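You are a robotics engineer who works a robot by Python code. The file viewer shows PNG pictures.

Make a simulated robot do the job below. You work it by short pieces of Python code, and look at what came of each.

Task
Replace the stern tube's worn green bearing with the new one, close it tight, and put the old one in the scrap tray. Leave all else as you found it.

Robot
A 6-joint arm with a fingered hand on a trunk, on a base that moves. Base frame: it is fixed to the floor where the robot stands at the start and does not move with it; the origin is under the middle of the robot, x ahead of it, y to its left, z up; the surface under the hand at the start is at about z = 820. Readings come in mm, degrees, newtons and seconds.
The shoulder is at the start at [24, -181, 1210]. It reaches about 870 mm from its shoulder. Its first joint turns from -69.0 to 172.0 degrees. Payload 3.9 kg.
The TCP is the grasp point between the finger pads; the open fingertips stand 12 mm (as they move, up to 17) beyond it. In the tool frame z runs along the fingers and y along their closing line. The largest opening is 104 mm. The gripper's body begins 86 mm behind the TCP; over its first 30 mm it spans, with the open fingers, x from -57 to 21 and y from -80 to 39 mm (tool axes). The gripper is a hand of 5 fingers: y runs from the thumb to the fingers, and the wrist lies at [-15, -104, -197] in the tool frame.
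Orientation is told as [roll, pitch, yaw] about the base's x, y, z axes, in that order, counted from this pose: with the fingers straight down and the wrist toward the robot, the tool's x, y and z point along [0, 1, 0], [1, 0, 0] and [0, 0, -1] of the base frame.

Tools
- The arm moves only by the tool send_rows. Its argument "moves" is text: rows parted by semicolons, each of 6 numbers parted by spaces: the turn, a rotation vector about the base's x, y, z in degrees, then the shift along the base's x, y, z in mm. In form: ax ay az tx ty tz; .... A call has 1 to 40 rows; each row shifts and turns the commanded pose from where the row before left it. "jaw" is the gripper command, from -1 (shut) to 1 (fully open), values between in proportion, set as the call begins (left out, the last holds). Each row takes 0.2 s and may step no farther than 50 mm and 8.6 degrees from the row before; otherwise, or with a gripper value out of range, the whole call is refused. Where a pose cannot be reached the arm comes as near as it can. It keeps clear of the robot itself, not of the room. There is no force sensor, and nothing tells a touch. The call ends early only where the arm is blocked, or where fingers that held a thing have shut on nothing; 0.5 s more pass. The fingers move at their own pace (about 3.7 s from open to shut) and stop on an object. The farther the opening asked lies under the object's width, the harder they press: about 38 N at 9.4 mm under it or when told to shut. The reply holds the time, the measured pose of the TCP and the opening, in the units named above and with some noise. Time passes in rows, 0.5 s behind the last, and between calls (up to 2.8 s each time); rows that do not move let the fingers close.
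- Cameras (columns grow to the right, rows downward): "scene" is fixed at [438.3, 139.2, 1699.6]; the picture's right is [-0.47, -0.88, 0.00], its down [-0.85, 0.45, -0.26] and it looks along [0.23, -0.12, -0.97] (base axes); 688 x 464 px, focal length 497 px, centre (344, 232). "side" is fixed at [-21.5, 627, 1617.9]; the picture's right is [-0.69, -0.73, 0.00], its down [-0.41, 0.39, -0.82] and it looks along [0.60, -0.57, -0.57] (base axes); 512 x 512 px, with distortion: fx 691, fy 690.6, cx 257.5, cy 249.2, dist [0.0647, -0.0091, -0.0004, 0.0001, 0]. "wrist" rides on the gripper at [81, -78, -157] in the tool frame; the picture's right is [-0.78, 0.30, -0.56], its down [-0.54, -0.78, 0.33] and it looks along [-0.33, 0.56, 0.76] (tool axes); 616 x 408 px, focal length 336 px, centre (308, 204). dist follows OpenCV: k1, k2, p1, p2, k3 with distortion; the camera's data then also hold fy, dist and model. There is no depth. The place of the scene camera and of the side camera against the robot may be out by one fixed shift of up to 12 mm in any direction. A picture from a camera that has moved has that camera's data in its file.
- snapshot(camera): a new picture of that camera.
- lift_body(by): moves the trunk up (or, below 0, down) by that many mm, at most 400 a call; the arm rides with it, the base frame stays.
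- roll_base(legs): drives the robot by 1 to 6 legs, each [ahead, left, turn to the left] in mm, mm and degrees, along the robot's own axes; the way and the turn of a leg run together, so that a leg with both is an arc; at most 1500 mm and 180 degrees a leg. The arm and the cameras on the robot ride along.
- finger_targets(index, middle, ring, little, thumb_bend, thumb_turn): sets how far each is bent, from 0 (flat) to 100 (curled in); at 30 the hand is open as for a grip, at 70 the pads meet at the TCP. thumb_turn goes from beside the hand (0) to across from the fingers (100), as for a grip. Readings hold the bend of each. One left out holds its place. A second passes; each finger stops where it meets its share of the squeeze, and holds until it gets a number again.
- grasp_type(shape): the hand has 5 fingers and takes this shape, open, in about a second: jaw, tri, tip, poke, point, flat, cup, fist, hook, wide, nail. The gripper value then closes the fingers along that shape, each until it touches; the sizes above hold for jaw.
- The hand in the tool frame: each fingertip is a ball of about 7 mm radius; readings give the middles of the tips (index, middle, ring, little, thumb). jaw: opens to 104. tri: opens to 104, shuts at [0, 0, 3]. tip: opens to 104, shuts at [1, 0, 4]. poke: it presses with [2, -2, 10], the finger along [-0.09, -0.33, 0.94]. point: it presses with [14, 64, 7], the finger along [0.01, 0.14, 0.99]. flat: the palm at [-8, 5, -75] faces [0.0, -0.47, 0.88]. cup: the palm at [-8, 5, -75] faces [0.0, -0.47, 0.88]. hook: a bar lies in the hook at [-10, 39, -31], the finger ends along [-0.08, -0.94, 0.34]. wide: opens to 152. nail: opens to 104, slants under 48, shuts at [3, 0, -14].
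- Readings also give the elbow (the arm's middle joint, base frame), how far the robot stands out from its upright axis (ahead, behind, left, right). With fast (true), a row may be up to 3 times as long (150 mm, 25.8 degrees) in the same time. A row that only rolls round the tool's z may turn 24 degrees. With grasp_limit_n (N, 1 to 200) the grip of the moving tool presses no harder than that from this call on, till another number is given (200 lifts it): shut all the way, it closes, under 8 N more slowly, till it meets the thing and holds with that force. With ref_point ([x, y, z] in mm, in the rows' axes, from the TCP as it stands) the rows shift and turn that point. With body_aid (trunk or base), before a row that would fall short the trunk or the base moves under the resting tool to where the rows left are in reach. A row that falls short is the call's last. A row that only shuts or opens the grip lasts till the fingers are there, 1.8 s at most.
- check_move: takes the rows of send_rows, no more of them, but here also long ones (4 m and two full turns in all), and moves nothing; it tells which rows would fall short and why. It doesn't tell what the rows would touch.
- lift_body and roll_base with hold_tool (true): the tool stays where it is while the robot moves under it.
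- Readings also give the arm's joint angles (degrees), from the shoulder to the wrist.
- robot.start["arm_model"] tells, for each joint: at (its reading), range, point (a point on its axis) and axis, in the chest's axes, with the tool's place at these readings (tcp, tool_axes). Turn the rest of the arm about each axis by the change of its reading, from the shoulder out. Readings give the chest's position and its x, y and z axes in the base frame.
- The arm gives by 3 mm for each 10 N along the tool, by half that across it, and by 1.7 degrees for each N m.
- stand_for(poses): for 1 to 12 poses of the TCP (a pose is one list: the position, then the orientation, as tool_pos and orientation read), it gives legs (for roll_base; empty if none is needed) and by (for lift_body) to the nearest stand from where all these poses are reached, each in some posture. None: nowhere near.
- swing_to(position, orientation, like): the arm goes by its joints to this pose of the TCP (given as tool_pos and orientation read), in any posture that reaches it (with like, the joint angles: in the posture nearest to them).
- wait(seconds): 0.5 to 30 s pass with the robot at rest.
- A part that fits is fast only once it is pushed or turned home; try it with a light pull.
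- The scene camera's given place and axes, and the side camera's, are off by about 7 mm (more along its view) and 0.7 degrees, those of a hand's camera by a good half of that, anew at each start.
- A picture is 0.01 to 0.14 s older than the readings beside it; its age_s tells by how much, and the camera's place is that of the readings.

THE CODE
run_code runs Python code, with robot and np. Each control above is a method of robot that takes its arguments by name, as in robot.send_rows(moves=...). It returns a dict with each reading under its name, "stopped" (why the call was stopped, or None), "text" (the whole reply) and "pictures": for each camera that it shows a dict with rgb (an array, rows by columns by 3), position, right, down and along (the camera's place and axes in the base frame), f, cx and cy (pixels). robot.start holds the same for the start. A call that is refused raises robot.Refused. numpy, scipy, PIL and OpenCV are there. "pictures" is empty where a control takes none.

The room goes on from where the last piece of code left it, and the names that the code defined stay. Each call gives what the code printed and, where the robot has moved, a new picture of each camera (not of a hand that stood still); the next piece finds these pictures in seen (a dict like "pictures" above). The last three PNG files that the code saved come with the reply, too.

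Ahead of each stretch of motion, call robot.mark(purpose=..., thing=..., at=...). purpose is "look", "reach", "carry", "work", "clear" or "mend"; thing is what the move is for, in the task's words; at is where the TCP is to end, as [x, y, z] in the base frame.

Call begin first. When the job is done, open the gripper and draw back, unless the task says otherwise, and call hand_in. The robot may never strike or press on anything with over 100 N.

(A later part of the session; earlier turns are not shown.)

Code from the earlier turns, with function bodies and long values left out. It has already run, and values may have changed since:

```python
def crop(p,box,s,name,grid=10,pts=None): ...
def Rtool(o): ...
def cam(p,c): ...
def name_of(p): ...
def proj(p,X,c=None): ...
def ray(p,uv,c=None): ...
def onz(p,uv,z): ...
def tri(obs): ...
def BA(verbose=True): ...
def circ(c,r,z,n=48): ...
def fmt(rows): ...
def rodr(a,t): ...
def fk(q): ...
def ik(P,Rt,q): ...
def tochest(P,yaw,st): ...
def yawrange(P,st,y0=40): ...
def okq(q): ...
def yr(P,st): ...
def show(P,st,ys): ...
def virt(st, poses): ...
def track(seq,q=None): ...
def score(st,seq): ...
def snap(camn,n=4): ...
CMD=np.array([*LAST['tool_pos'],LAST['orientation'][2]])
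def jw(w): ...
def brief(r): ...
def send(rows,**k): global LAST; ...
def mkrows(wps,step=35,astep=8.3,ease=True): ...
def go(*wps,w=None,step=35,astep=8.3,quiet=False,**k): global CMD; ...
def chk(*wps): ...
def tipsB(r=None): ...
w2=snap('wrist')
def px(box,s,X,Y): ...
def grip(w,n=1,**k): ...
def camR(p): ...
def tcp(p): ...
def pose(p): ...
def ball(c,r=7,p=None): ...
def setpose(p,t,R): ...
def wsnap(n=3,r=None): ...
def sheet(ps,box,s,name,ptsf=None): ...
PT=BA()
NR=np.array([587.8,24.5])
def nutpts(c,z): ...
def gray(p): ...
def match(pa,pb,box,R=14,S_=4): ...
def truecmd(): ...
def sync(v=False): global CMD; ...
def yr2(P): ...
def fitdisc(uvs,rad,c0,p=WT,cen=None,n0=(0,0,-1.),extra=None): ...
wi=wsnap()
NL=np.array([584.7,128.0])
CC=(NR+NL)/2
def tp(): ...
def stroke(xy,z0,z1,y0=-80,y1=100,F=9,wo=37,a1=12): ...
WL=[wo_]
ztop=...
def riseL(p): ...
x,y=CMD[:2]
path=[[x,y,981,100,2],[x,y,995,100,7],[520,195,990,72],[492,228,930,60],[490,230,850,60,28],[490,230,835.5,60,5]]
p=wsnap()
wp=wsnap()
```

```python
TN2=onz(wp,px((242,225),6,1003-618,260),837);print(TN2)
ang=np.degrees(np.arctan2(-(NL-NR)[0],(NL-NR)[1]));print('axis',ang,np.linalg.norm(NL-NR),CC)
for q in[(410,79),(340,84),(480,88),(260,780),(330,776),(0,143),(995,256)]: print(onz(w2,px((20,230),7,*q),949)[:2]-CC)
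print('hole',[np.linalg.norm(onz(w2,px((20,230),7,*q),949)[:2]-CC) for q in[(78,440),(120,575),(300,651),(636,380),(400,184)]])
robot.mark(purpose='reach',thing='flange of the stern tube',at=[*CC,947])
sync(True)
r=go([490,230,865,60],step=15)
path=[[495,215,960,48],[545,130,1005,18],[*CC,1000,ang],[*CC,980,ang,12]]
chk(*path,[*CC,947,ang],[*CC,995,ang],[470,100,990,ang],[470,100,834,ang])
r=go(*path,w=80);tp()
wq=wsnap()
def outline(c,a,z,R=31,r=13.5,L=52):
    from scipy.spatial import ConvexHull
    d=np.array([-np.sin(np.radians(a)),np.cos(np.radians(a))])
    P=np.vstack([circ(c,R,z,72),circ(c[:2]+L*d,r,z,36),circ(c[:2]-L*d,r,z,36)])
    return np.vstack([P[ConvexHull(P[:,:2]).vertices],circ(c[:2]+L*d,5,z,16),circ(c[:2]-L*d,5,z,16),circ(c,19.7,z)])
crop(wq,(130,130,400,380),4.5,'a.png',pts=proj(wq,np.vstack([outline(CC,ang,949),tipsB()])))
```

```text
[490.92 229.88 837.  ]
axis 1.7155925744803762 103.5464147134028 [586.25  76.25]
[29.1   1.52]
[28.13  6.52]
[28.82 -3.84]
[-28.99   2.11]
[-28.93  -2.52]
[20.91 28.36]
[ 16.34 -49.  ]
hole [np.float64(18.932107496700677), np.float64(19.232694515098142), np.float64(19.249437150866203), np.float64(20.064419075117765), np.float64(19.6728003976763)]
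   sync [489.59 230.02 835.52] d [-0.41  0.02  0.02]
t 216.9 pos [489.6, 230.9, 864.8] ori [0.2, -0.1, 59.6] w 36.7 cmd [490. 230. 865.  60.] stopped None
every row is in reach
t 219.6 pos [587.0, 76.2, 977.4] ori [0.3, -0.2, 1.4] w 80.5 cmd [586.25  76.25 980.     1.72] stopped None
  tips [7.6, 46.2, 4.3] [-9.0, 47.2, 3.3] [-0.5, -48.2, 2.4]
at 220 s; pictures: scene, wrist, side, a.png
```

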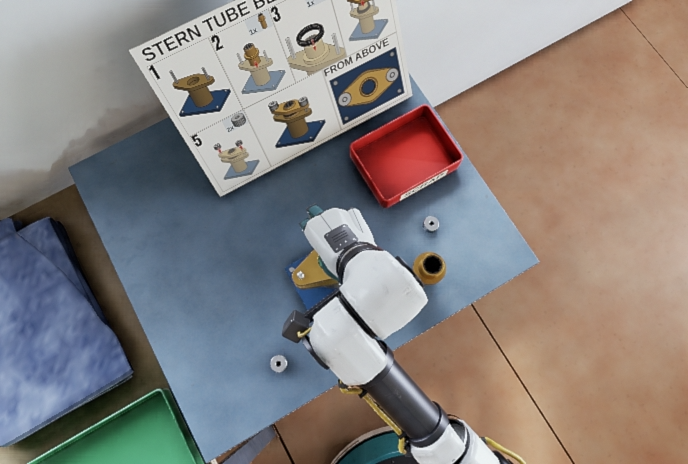

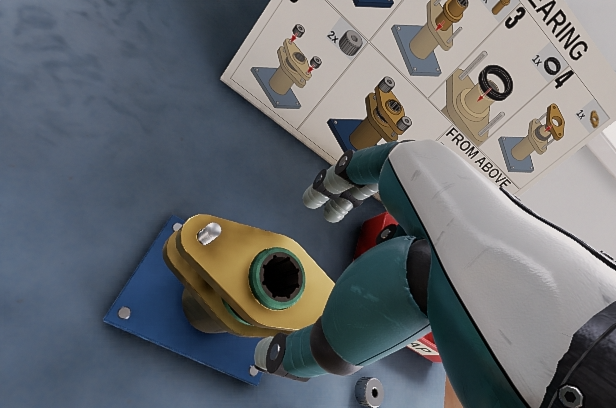

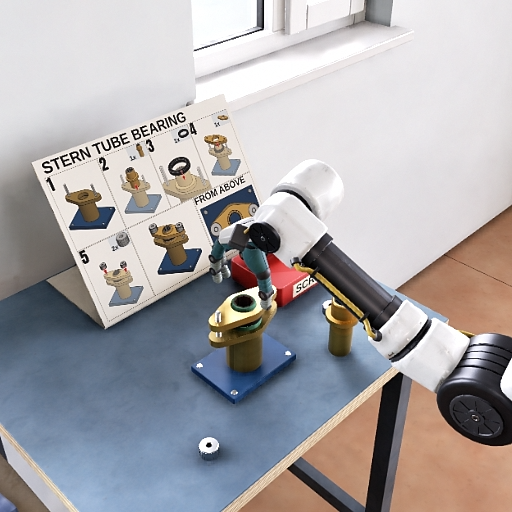

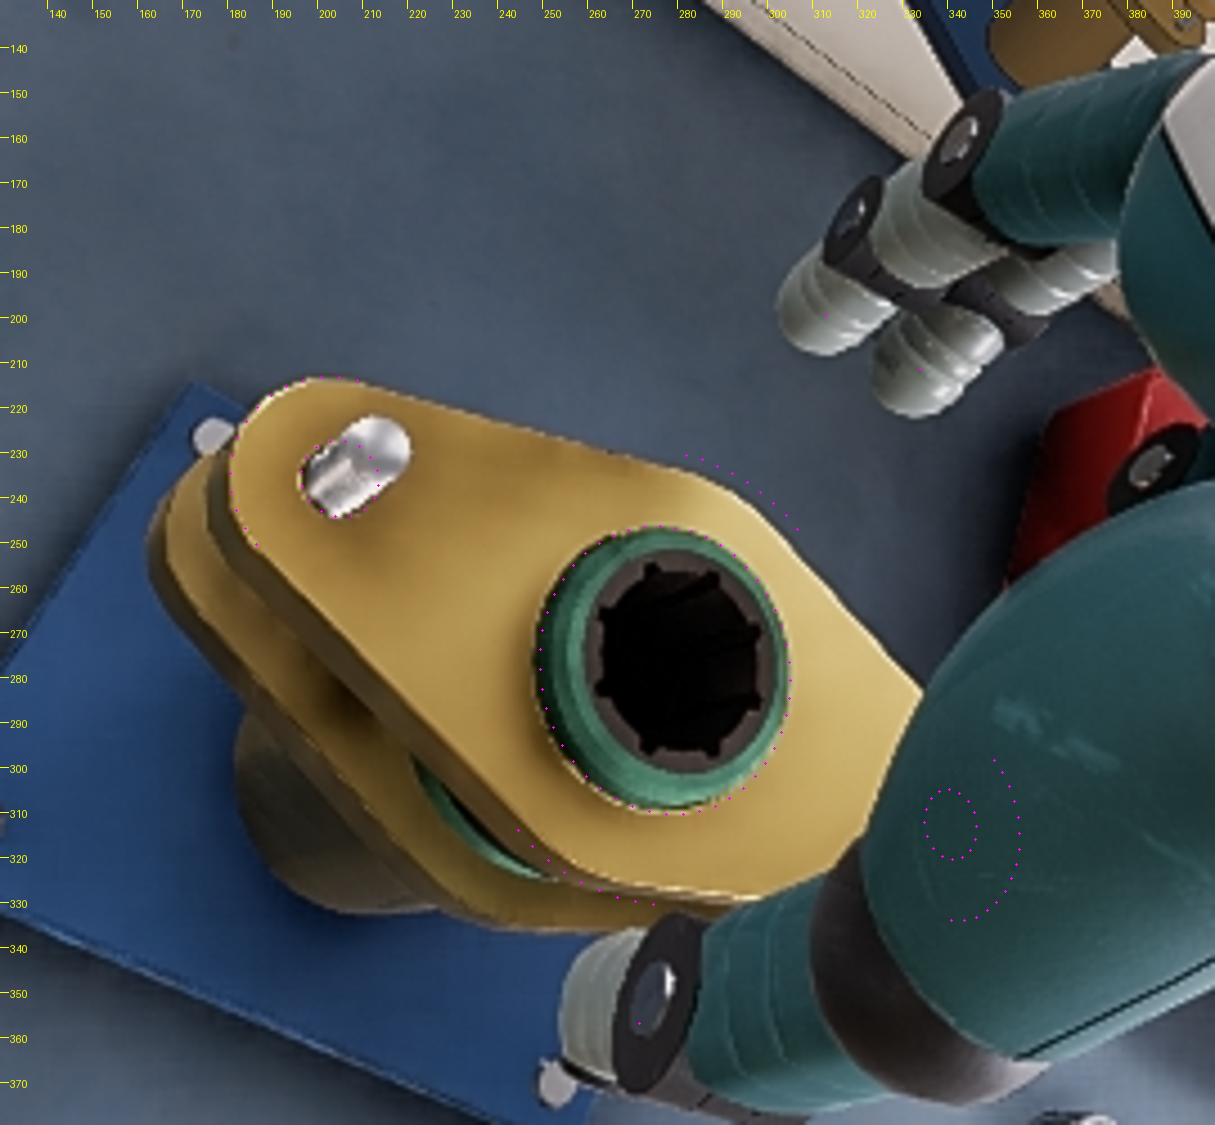

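```python
sync(True)
r=go([*CC,955,ang,12],[*CC,947.6,ang,4]);
r=grip(0,grasp_limit_n=14)
wr=wsnap();sync(True)
crop(wr,(170,170,380,370),5.5,'a.png',pts=proj(wr,np.vstack([outline(CC,ang,949,29),tipsB()])))
sr=snap('side');crop(sr,(195,255,300,350),10,'b.png')
```

```text
sync [586.48  76.59 979.83] d [ 0.23  0.34 -0.17]
t 221.0 pos [585.6, 76.1, 948.6] ori [0.2, -0.1, 1.6] w 80.5 cmd [586.25  76.25 947.6    1.72] stopped None
t 223.0 pos [586.7, 77.1, 949.1] ori [0.2, -0.2, 1.5] w 51.7 cmd [586.25  76.25 947.6    1.72] stopped None
  tips [8.8, 33.5, 4.0] [-9.2, 32.1, 4.1] [-0.3, -34.8, 2.9]
   sync [586.2   76.3  947.94] d [-0.05  0.05  0.34]
at 223 s; pictures: scene, wrist, side, a.png, b.png
```

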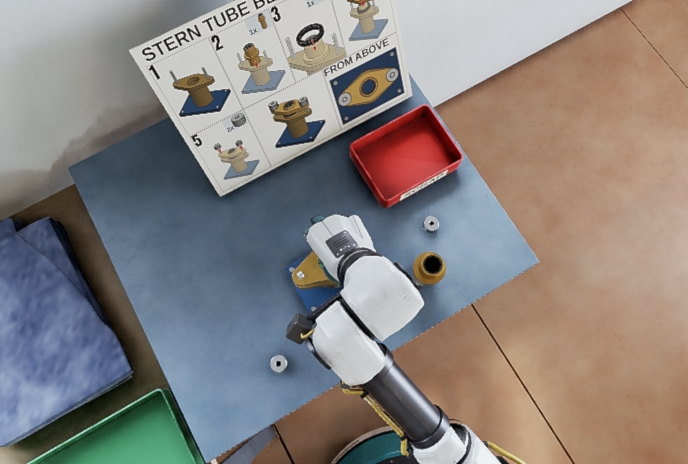

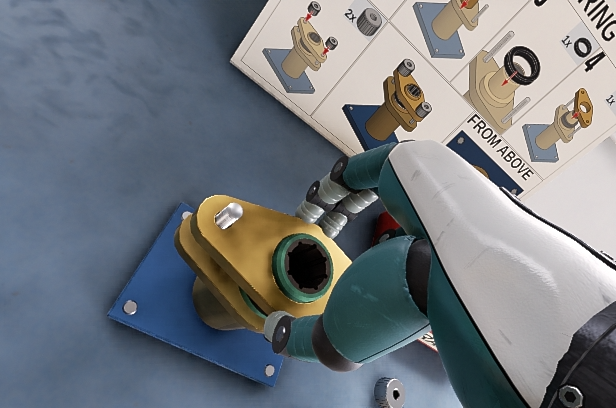

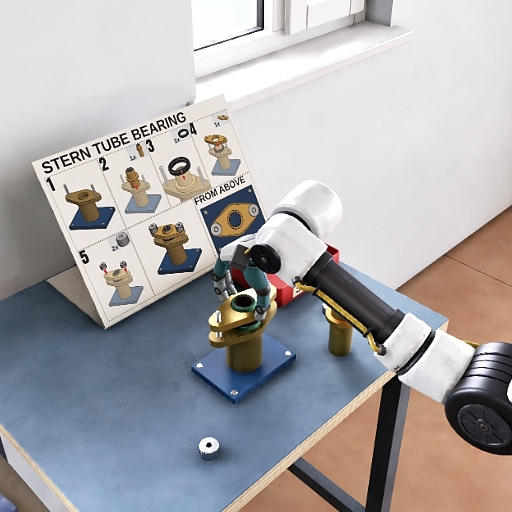

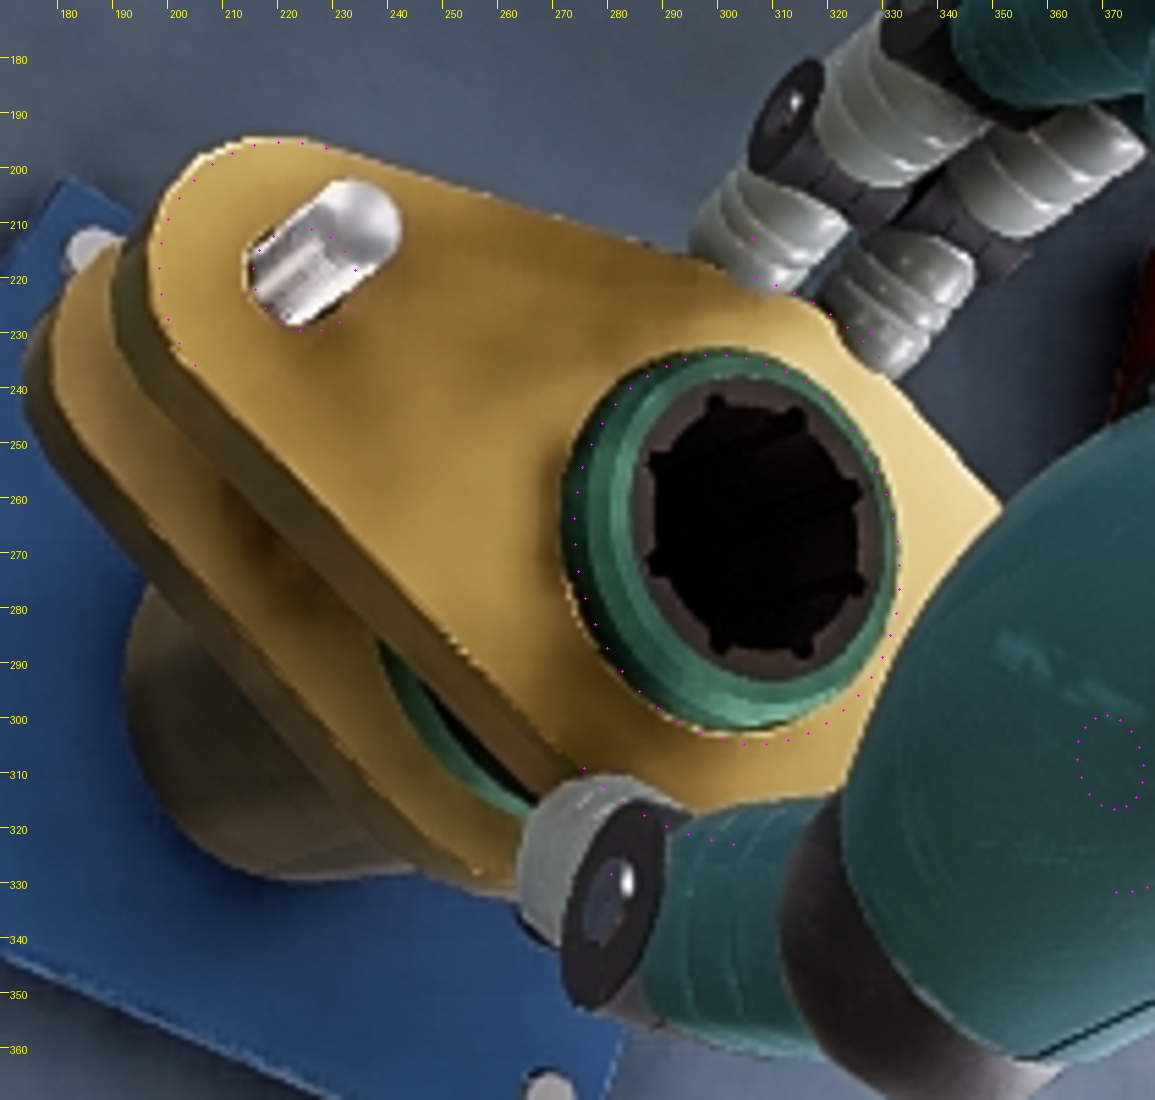

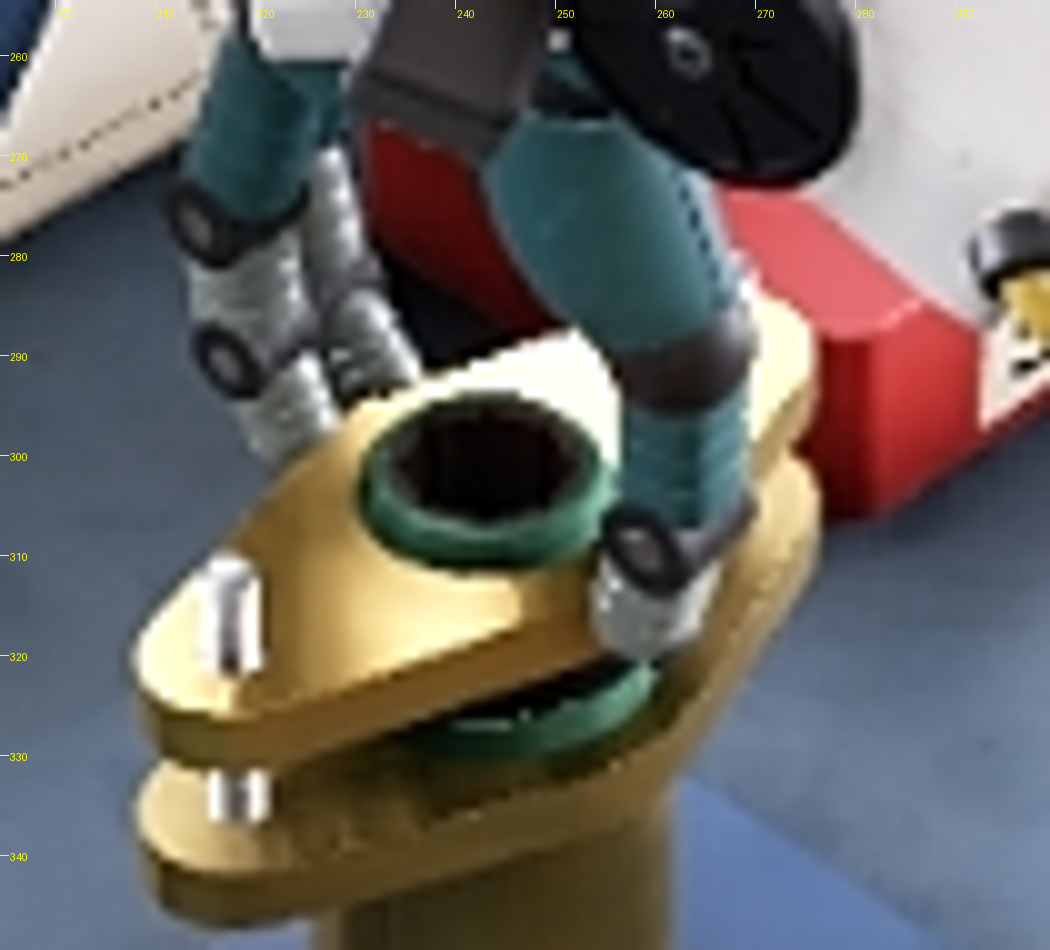

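```python
robot.mark(purpose='carry',thing='flange of the stern tube',at=[472,100,834])
x,y=CMD[:2]
r=go([x,y,958,ang],step=2);tp()
p1=wsnap();m=match(wr,p1,(192,190,216,245));print(m)
if np.linalg.norm(m[0])<3:
    r=go([x,y,978,ang,2.5],[x,y,990,ang,6]);tp()
p2=wsnap();print(match(wr,p2,(192,190,216,245)))
sheet([p1,p2],(180,180,360,350),4.2,'a.png')
```

```text
t 224.6 pos [587.0, 75.3, 957.8] ori [0.2, 0.0, 1.7] w 51.5 cmd [586.2   76.3  958.     1.72] stopped None
  tips [9.3, 31.3, 4.3] [-10.1, 31.7, 3.9] [-0.3, -34.8, 2.9]
(array([-0.75,  1.25]), 0.97)
t 227.0 pos [587.3, 76.7, 988.3] ori [0.2, 0.0, 1.7] w 51.5 cmd [586.2   76.3  990.     1.72] stopped None
  tips [9.3, 31.3, 4.3] [-10.1, 31.7, 3.9] [-0.3, -34.8, 2.9]
(array([-0.75,  1.  ]), 0.92)
at 227 s; pictures: scene, wrist, side, a.png
```

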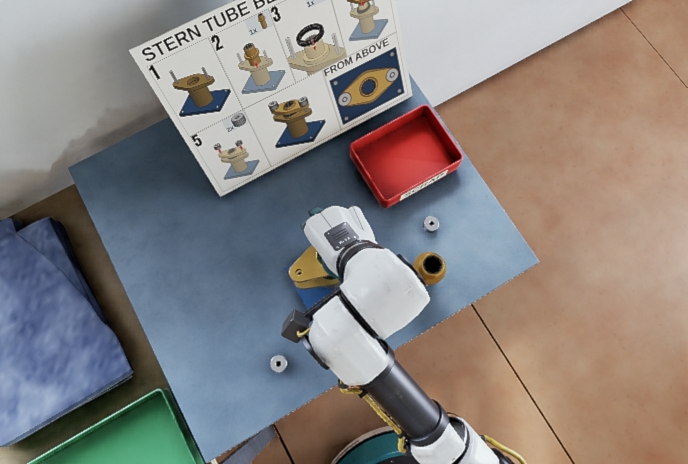

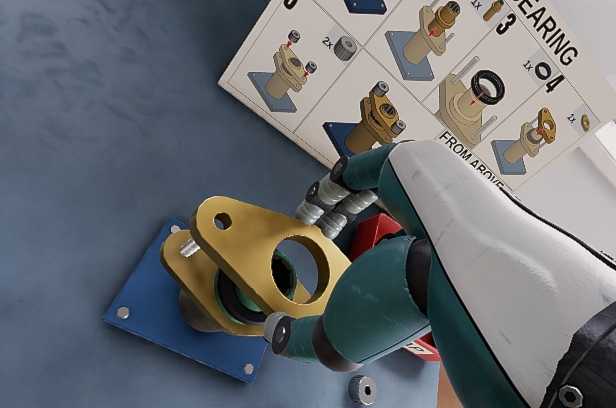

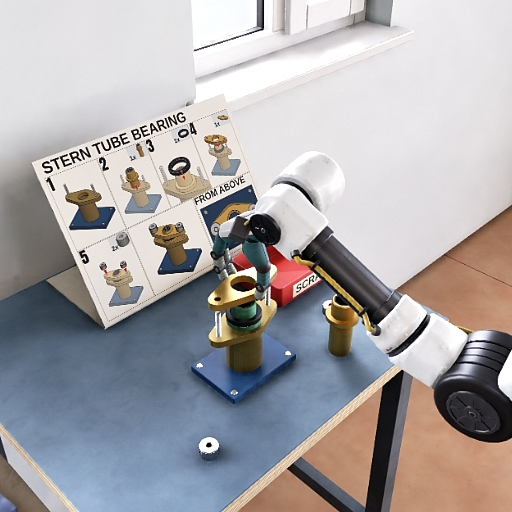

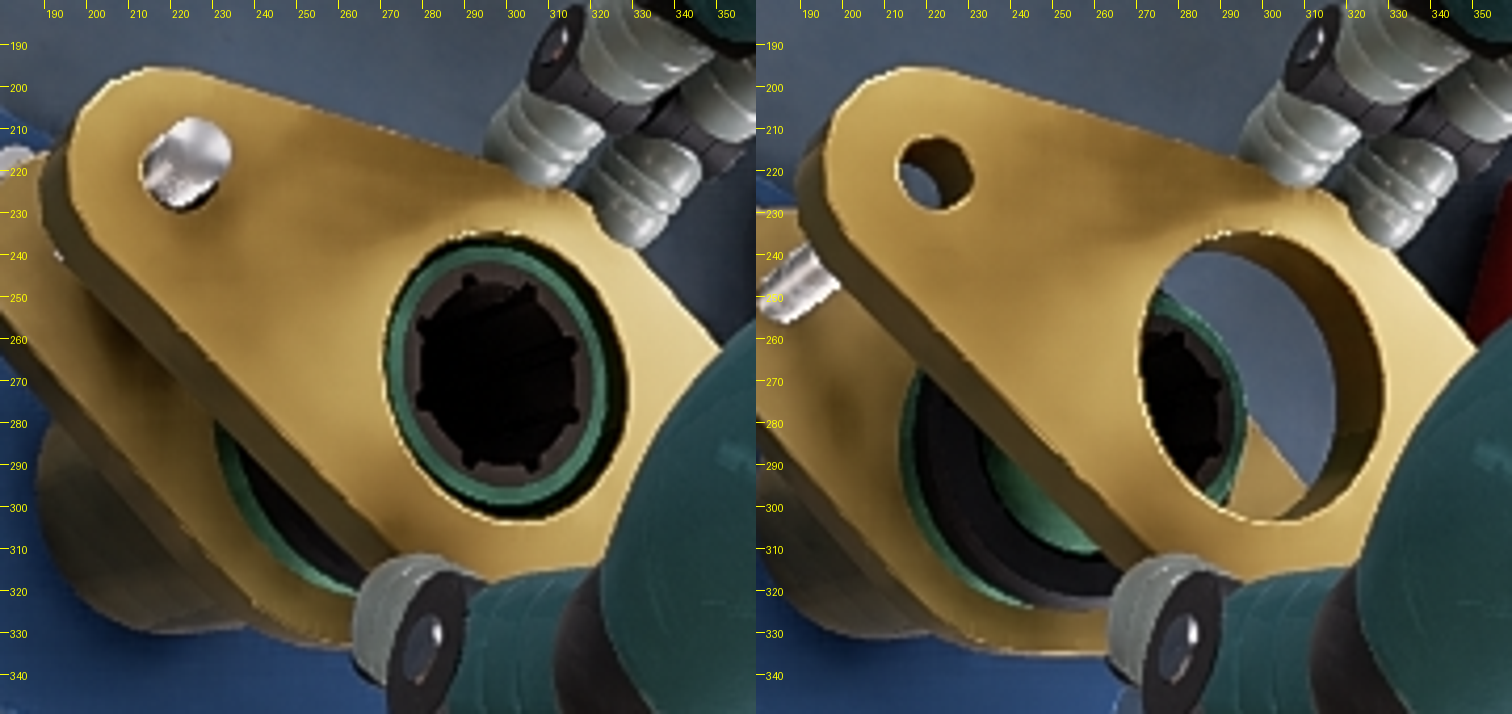

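```python
wfl=p2
path=[[570,79,992,ang,16],[495,96,988,ang,30],[474,100,955,ang,25],[474,100,850,ang,28],[474,100,838,ang,6],[474,100,833,ang,2.5]]
chk(*path)
r=go(*path);tp()
p1=wsnap();print(match(wfl,p1,(192,190,216,245)))
r=grip(72)
ws=wsnap();ss=snap('side',6);cs=snap('scene',6)
sheet([p1,ws],(180,180,360,350),4.2,'a.png',lambda p:proj(p,outline(np.array([474,100]),ang,831,29)))
crop(ss,(200,270,285,355),12,'b.png',pts=proj(ss,np.vstack([circ(CC,26,939),circ(CC,26,927),circ(CC,19,951.7)])))
crop(cs,(290,225,370,295),12,'c.png',pts=proj(cs,np.vstack([circ(CC,26,939),circ(CC,19,951.7)])))
```

```text
every row is in reach
t 230.8 pos [474.1, 98.8, 833.0] ori [0.2, -0.1, 1.7] w 51.2 cmd [474.   100.   833.     1.72] stopped None
  tips [9.3, 31.3, 4.3] [-10.1, 31.7, 3.9] [1.0, -35.7, 2.3]
(array([ 0.  , -0.75]), 0.93)
t 232.7 pos [472.7, 98.5, 833.5] ori [0.2, -0.1, 1.7] w 73.4 cmd [474.   100.   833.     1.72] stopped None
  tips [8.8, 43.2, 3.6] [-9.1, 43.9, 4.7] [0.4, -43.5, 2.9]
at 233 s; pictures: scene, wrist, side, a.png, b.png, c.png
```

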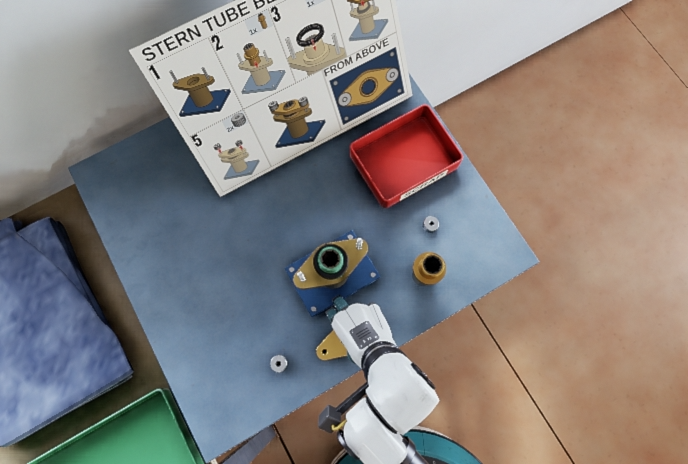

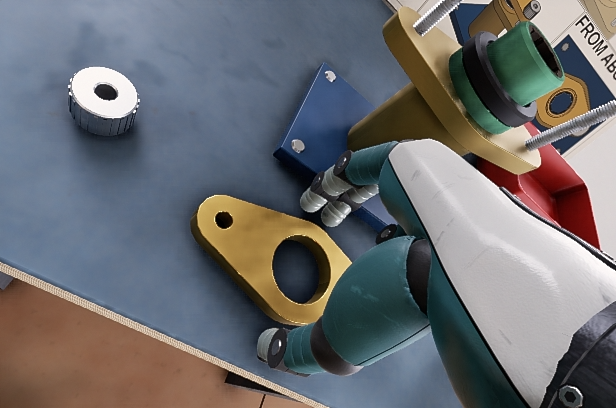

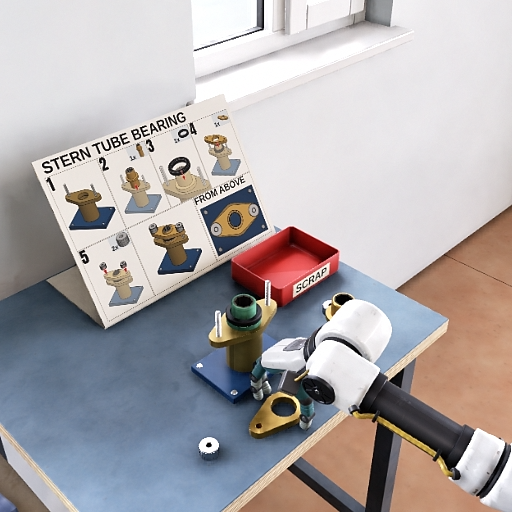

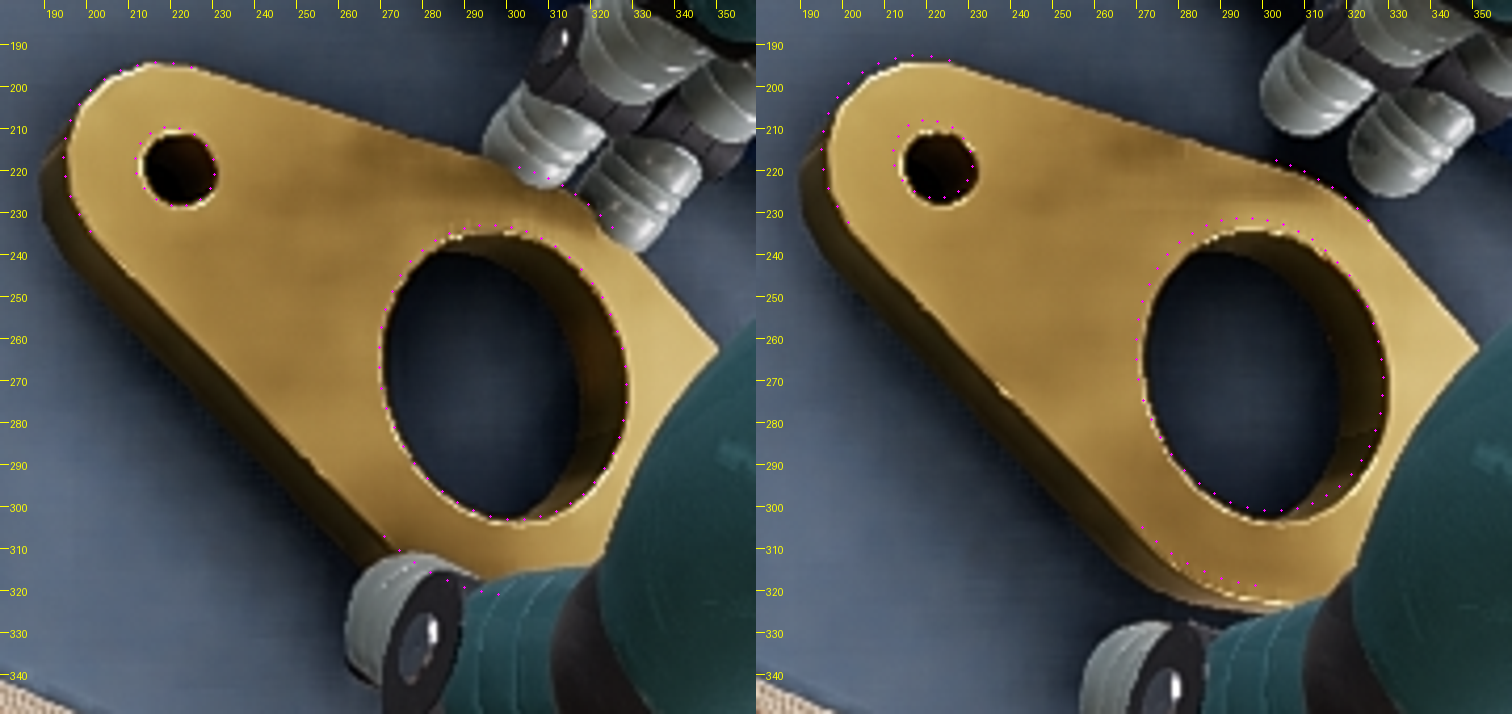

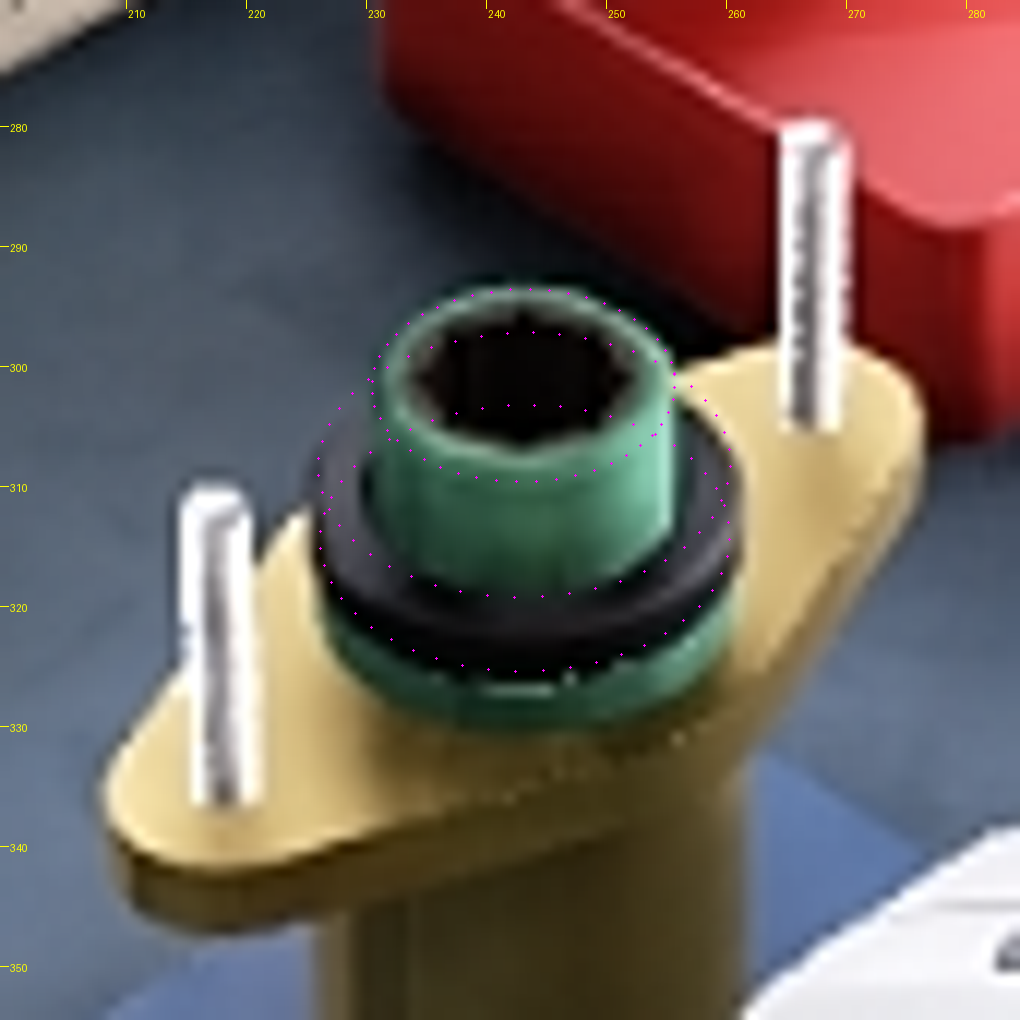

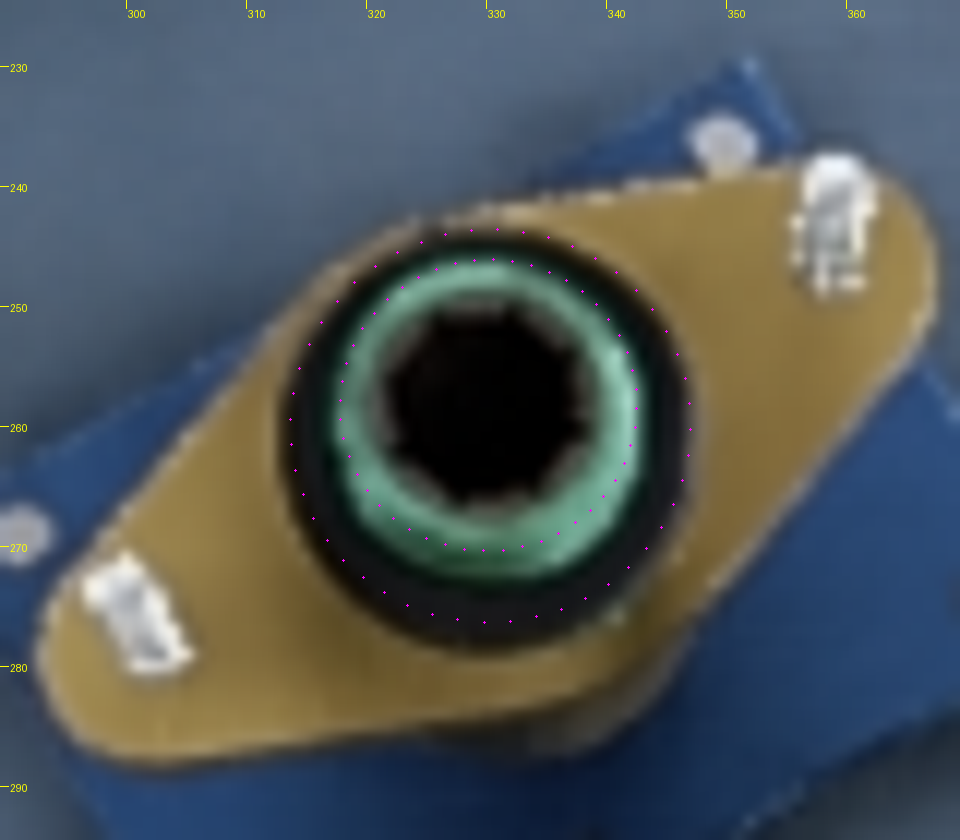

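```python
FLPOS=np.array([473.3,98.8]);print(onz(ws,px((180,180),4.2,1270-756,377),831),onz(ws,px((180,180),4.2,941-756,168),831))
pts=np.vstack([circ(CC,27.5,935,90),circ(CC,27.5,925,90),circ(CC,27,918,90),circ(CC,17,951.7,60),circ(NR,4,918,12),circ(NL,4,918,12),circ(NR,4,962,12)])
crop(ws,(375,0,616,185),6,'a.png',pts=proj(ws,pts))
pts=np.vstack([circ(PT['new'],27,899,90),circ(PT['new'],17,925.7,90),circ(PT['new'],19,923.7,90),circ(PT['new'],19,899,90)])
crop(wi,(0,105,235,325),5,'b.png',pts=proj(wi,pts))
```

```text
[472.12  98.54 831.  ] [471.95 150.61 831.  ]
at 233 s; pictures: a.png, b.png
```

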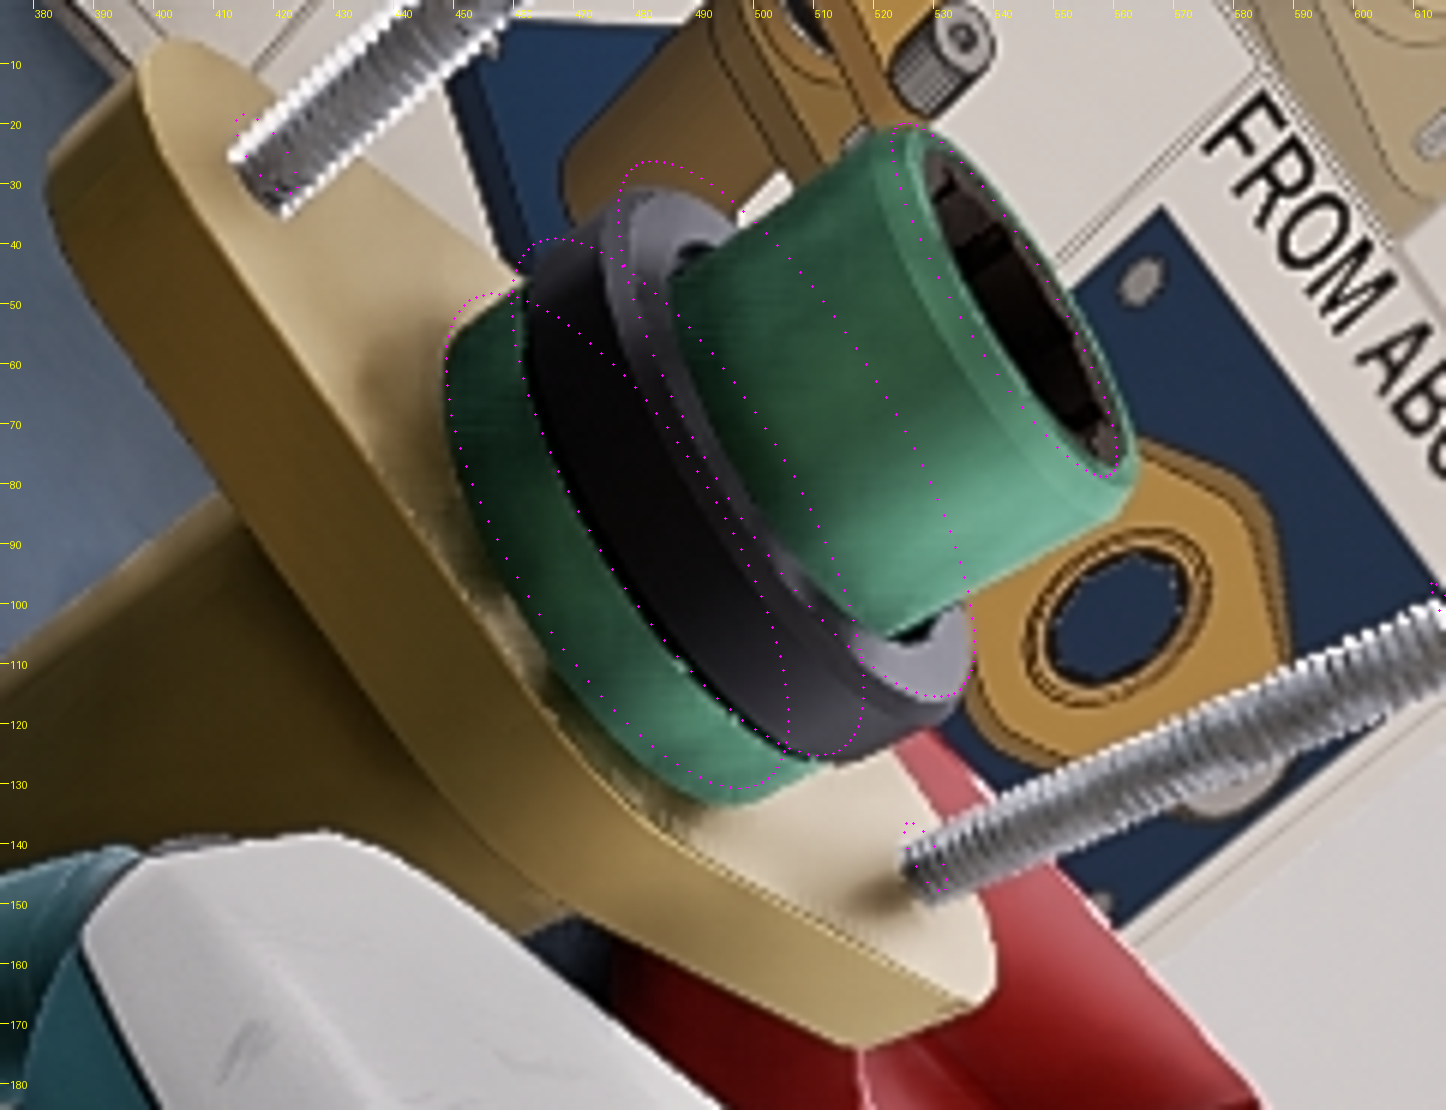

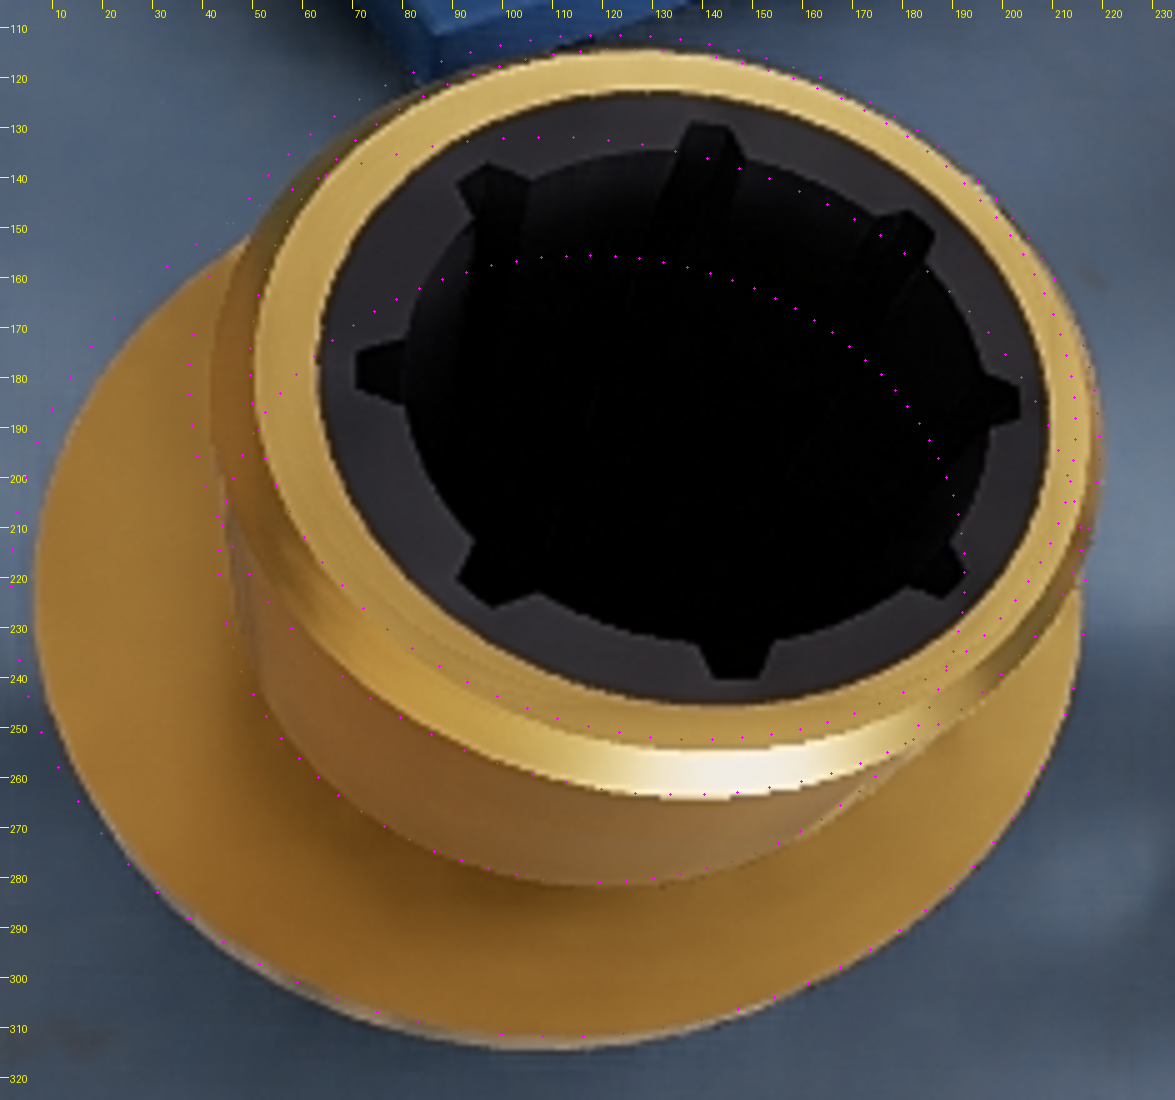

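```python
robot.mark(purpose='reach',thing='black seal ring',at=[*CC,936])
sync(True)
path=[[473.5,99.5,860,ang,14],[478,99,965,ang],[520,90,992,ang],[*CC,985,ang],[*CC,946,ang,14],[*CC,936,ang,4]]
chk(*path,[*CC,990,ang],[565,275,980,45],[565,275,833,45])
r=go(*path);tp()
wt=wsnap()
crop(wt,(200,180,380,370),5.5,'a.png',pts=proj(wt,np.vstack([circ(CC,26.7,935),circ(CC,26.7,925),circ(CC,15,951.7),tipsB()])))
st_=snap('side');crop(st_,(195,255,300,350),10,'b.png',pts=proj(st_,tipsB()))
```

```text
sync [473.98  99.84 833.26] d [-0.02 -0.16  0.26]
every row is in reach
t 236.5 pos [586.2, 76.5, 935.4] ori [0.2, 0.0, 1.7] w 73.4 cmd [586.25  76.25 936.     1.72] stopped None
  tips [8.8, 43.2, 3.6] [-9.1, 43.9, 4.7] [0.4, -43.5, 2.9]
at 236 s; pictures: scene, wrist, side, a.png, b.png
```

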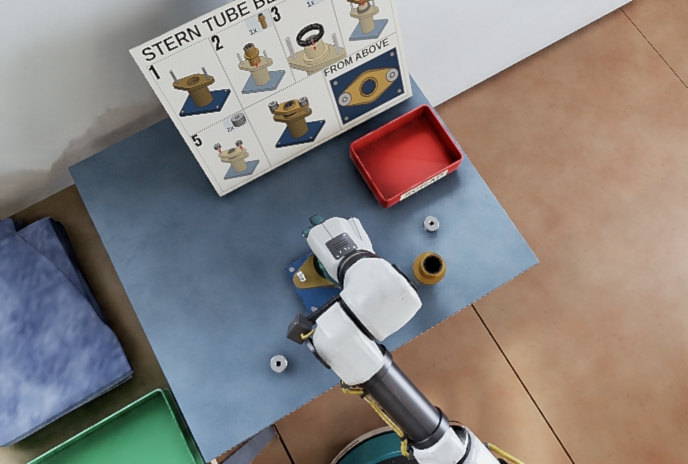

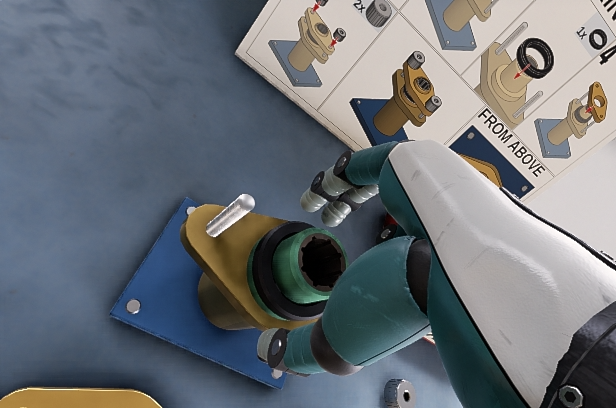

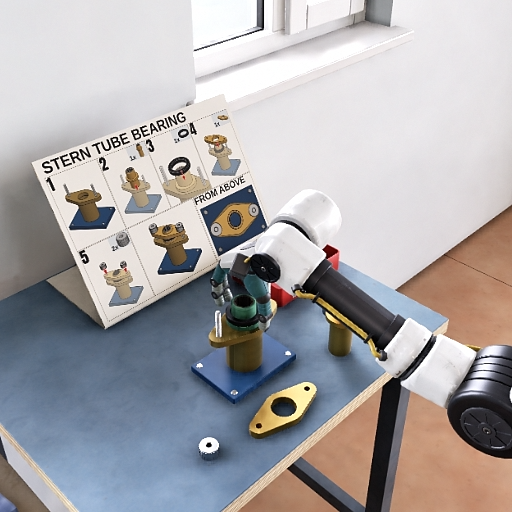

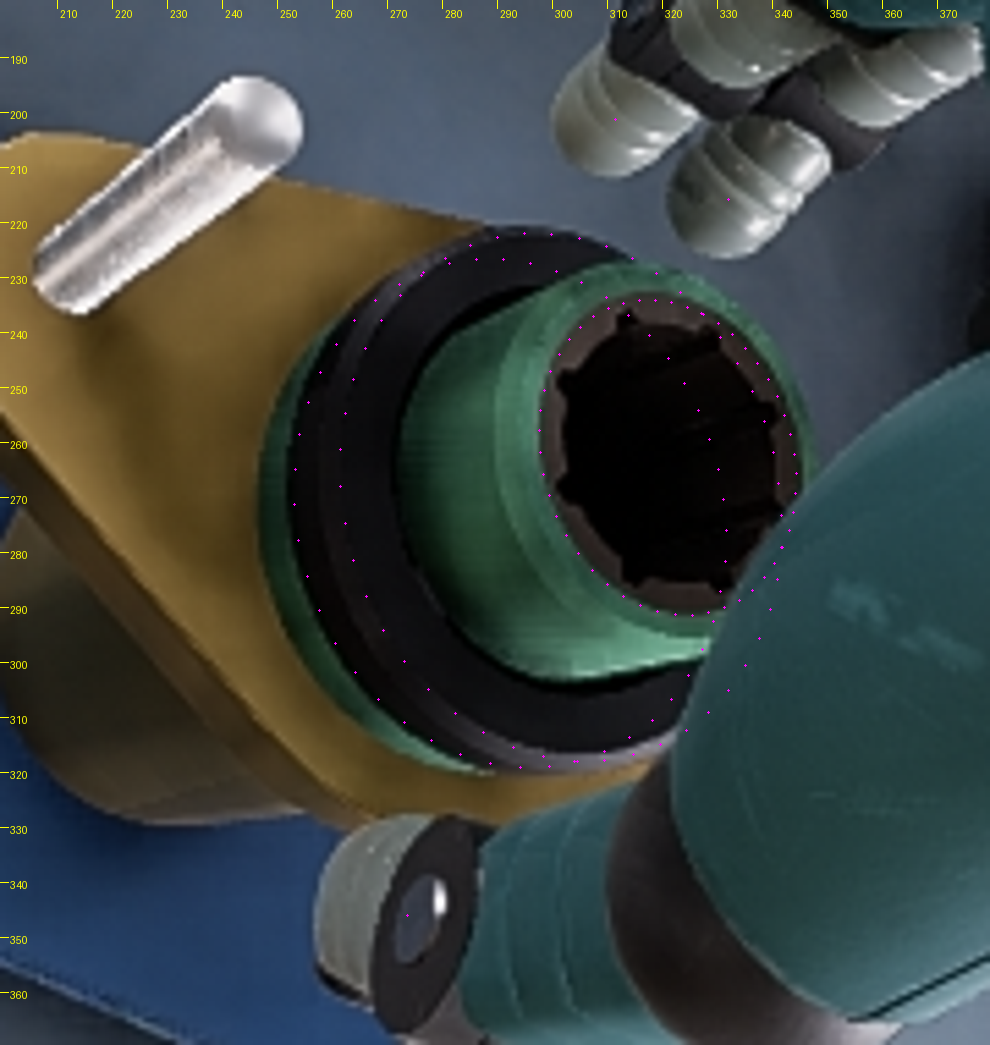

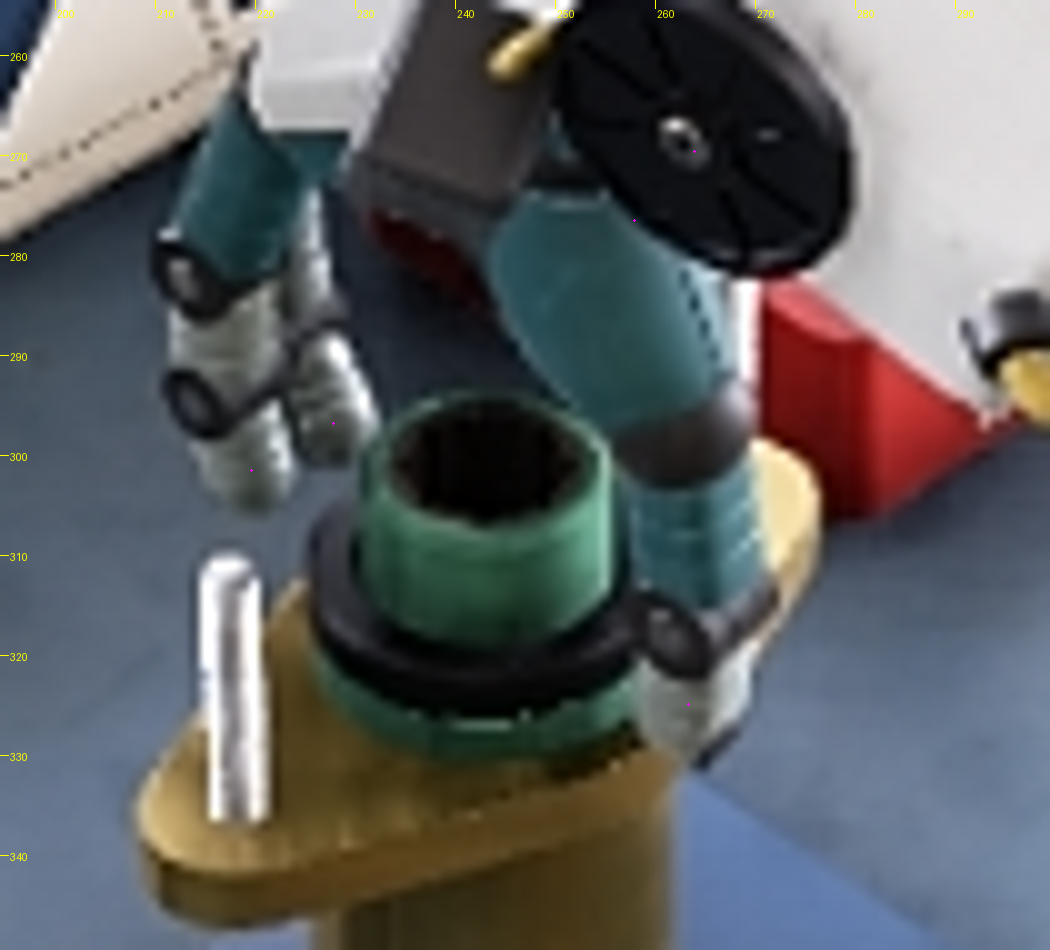

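```python
r=grip(0,grasp_limit_n=8)
wu=wsnap();sync(True)
robot.mark(purpose='carry',thing='black seal ring',at=[565,275,833])
x,y=CMD[:2]
r=go([x,y,944,ang],step=2);tp()
p1=wsnap()
sheet([wu,p1],(235,195,360,345),6,'a.png')
st_=snap('side');crop(st_,(195,255,300,350),10,'b.png',pts=proj(st_,tipsB()))
```

```text
t 238.2 pos [586.2, 76.7, 935.5] ori [0.2, 0.0, 1.7] w 48.8 cmd [586.25  76.25 936.     1.72] stopped None
  tips [8.2, 30.7, 4.0] [-8.7, 31.3, 4.7] [0.5, -34.8, 2.9]
   sync [585.88  76.28 936.13] d [-0.37  0.03  0.13]
t 239.4 pos [588.1, 76.2, 943.3] ori [0.2, 0.0, 1.7] w 48.7 cmd [585.88  76.28 944.     1.72] stopped None
  tips [9.4, 29.8, 3.8] [-8.7, 31.3, 4.7] [-0.2, -35.1, 3.2]
at 239 s; pictures: scene, wrist, side, a.png, b.png
```

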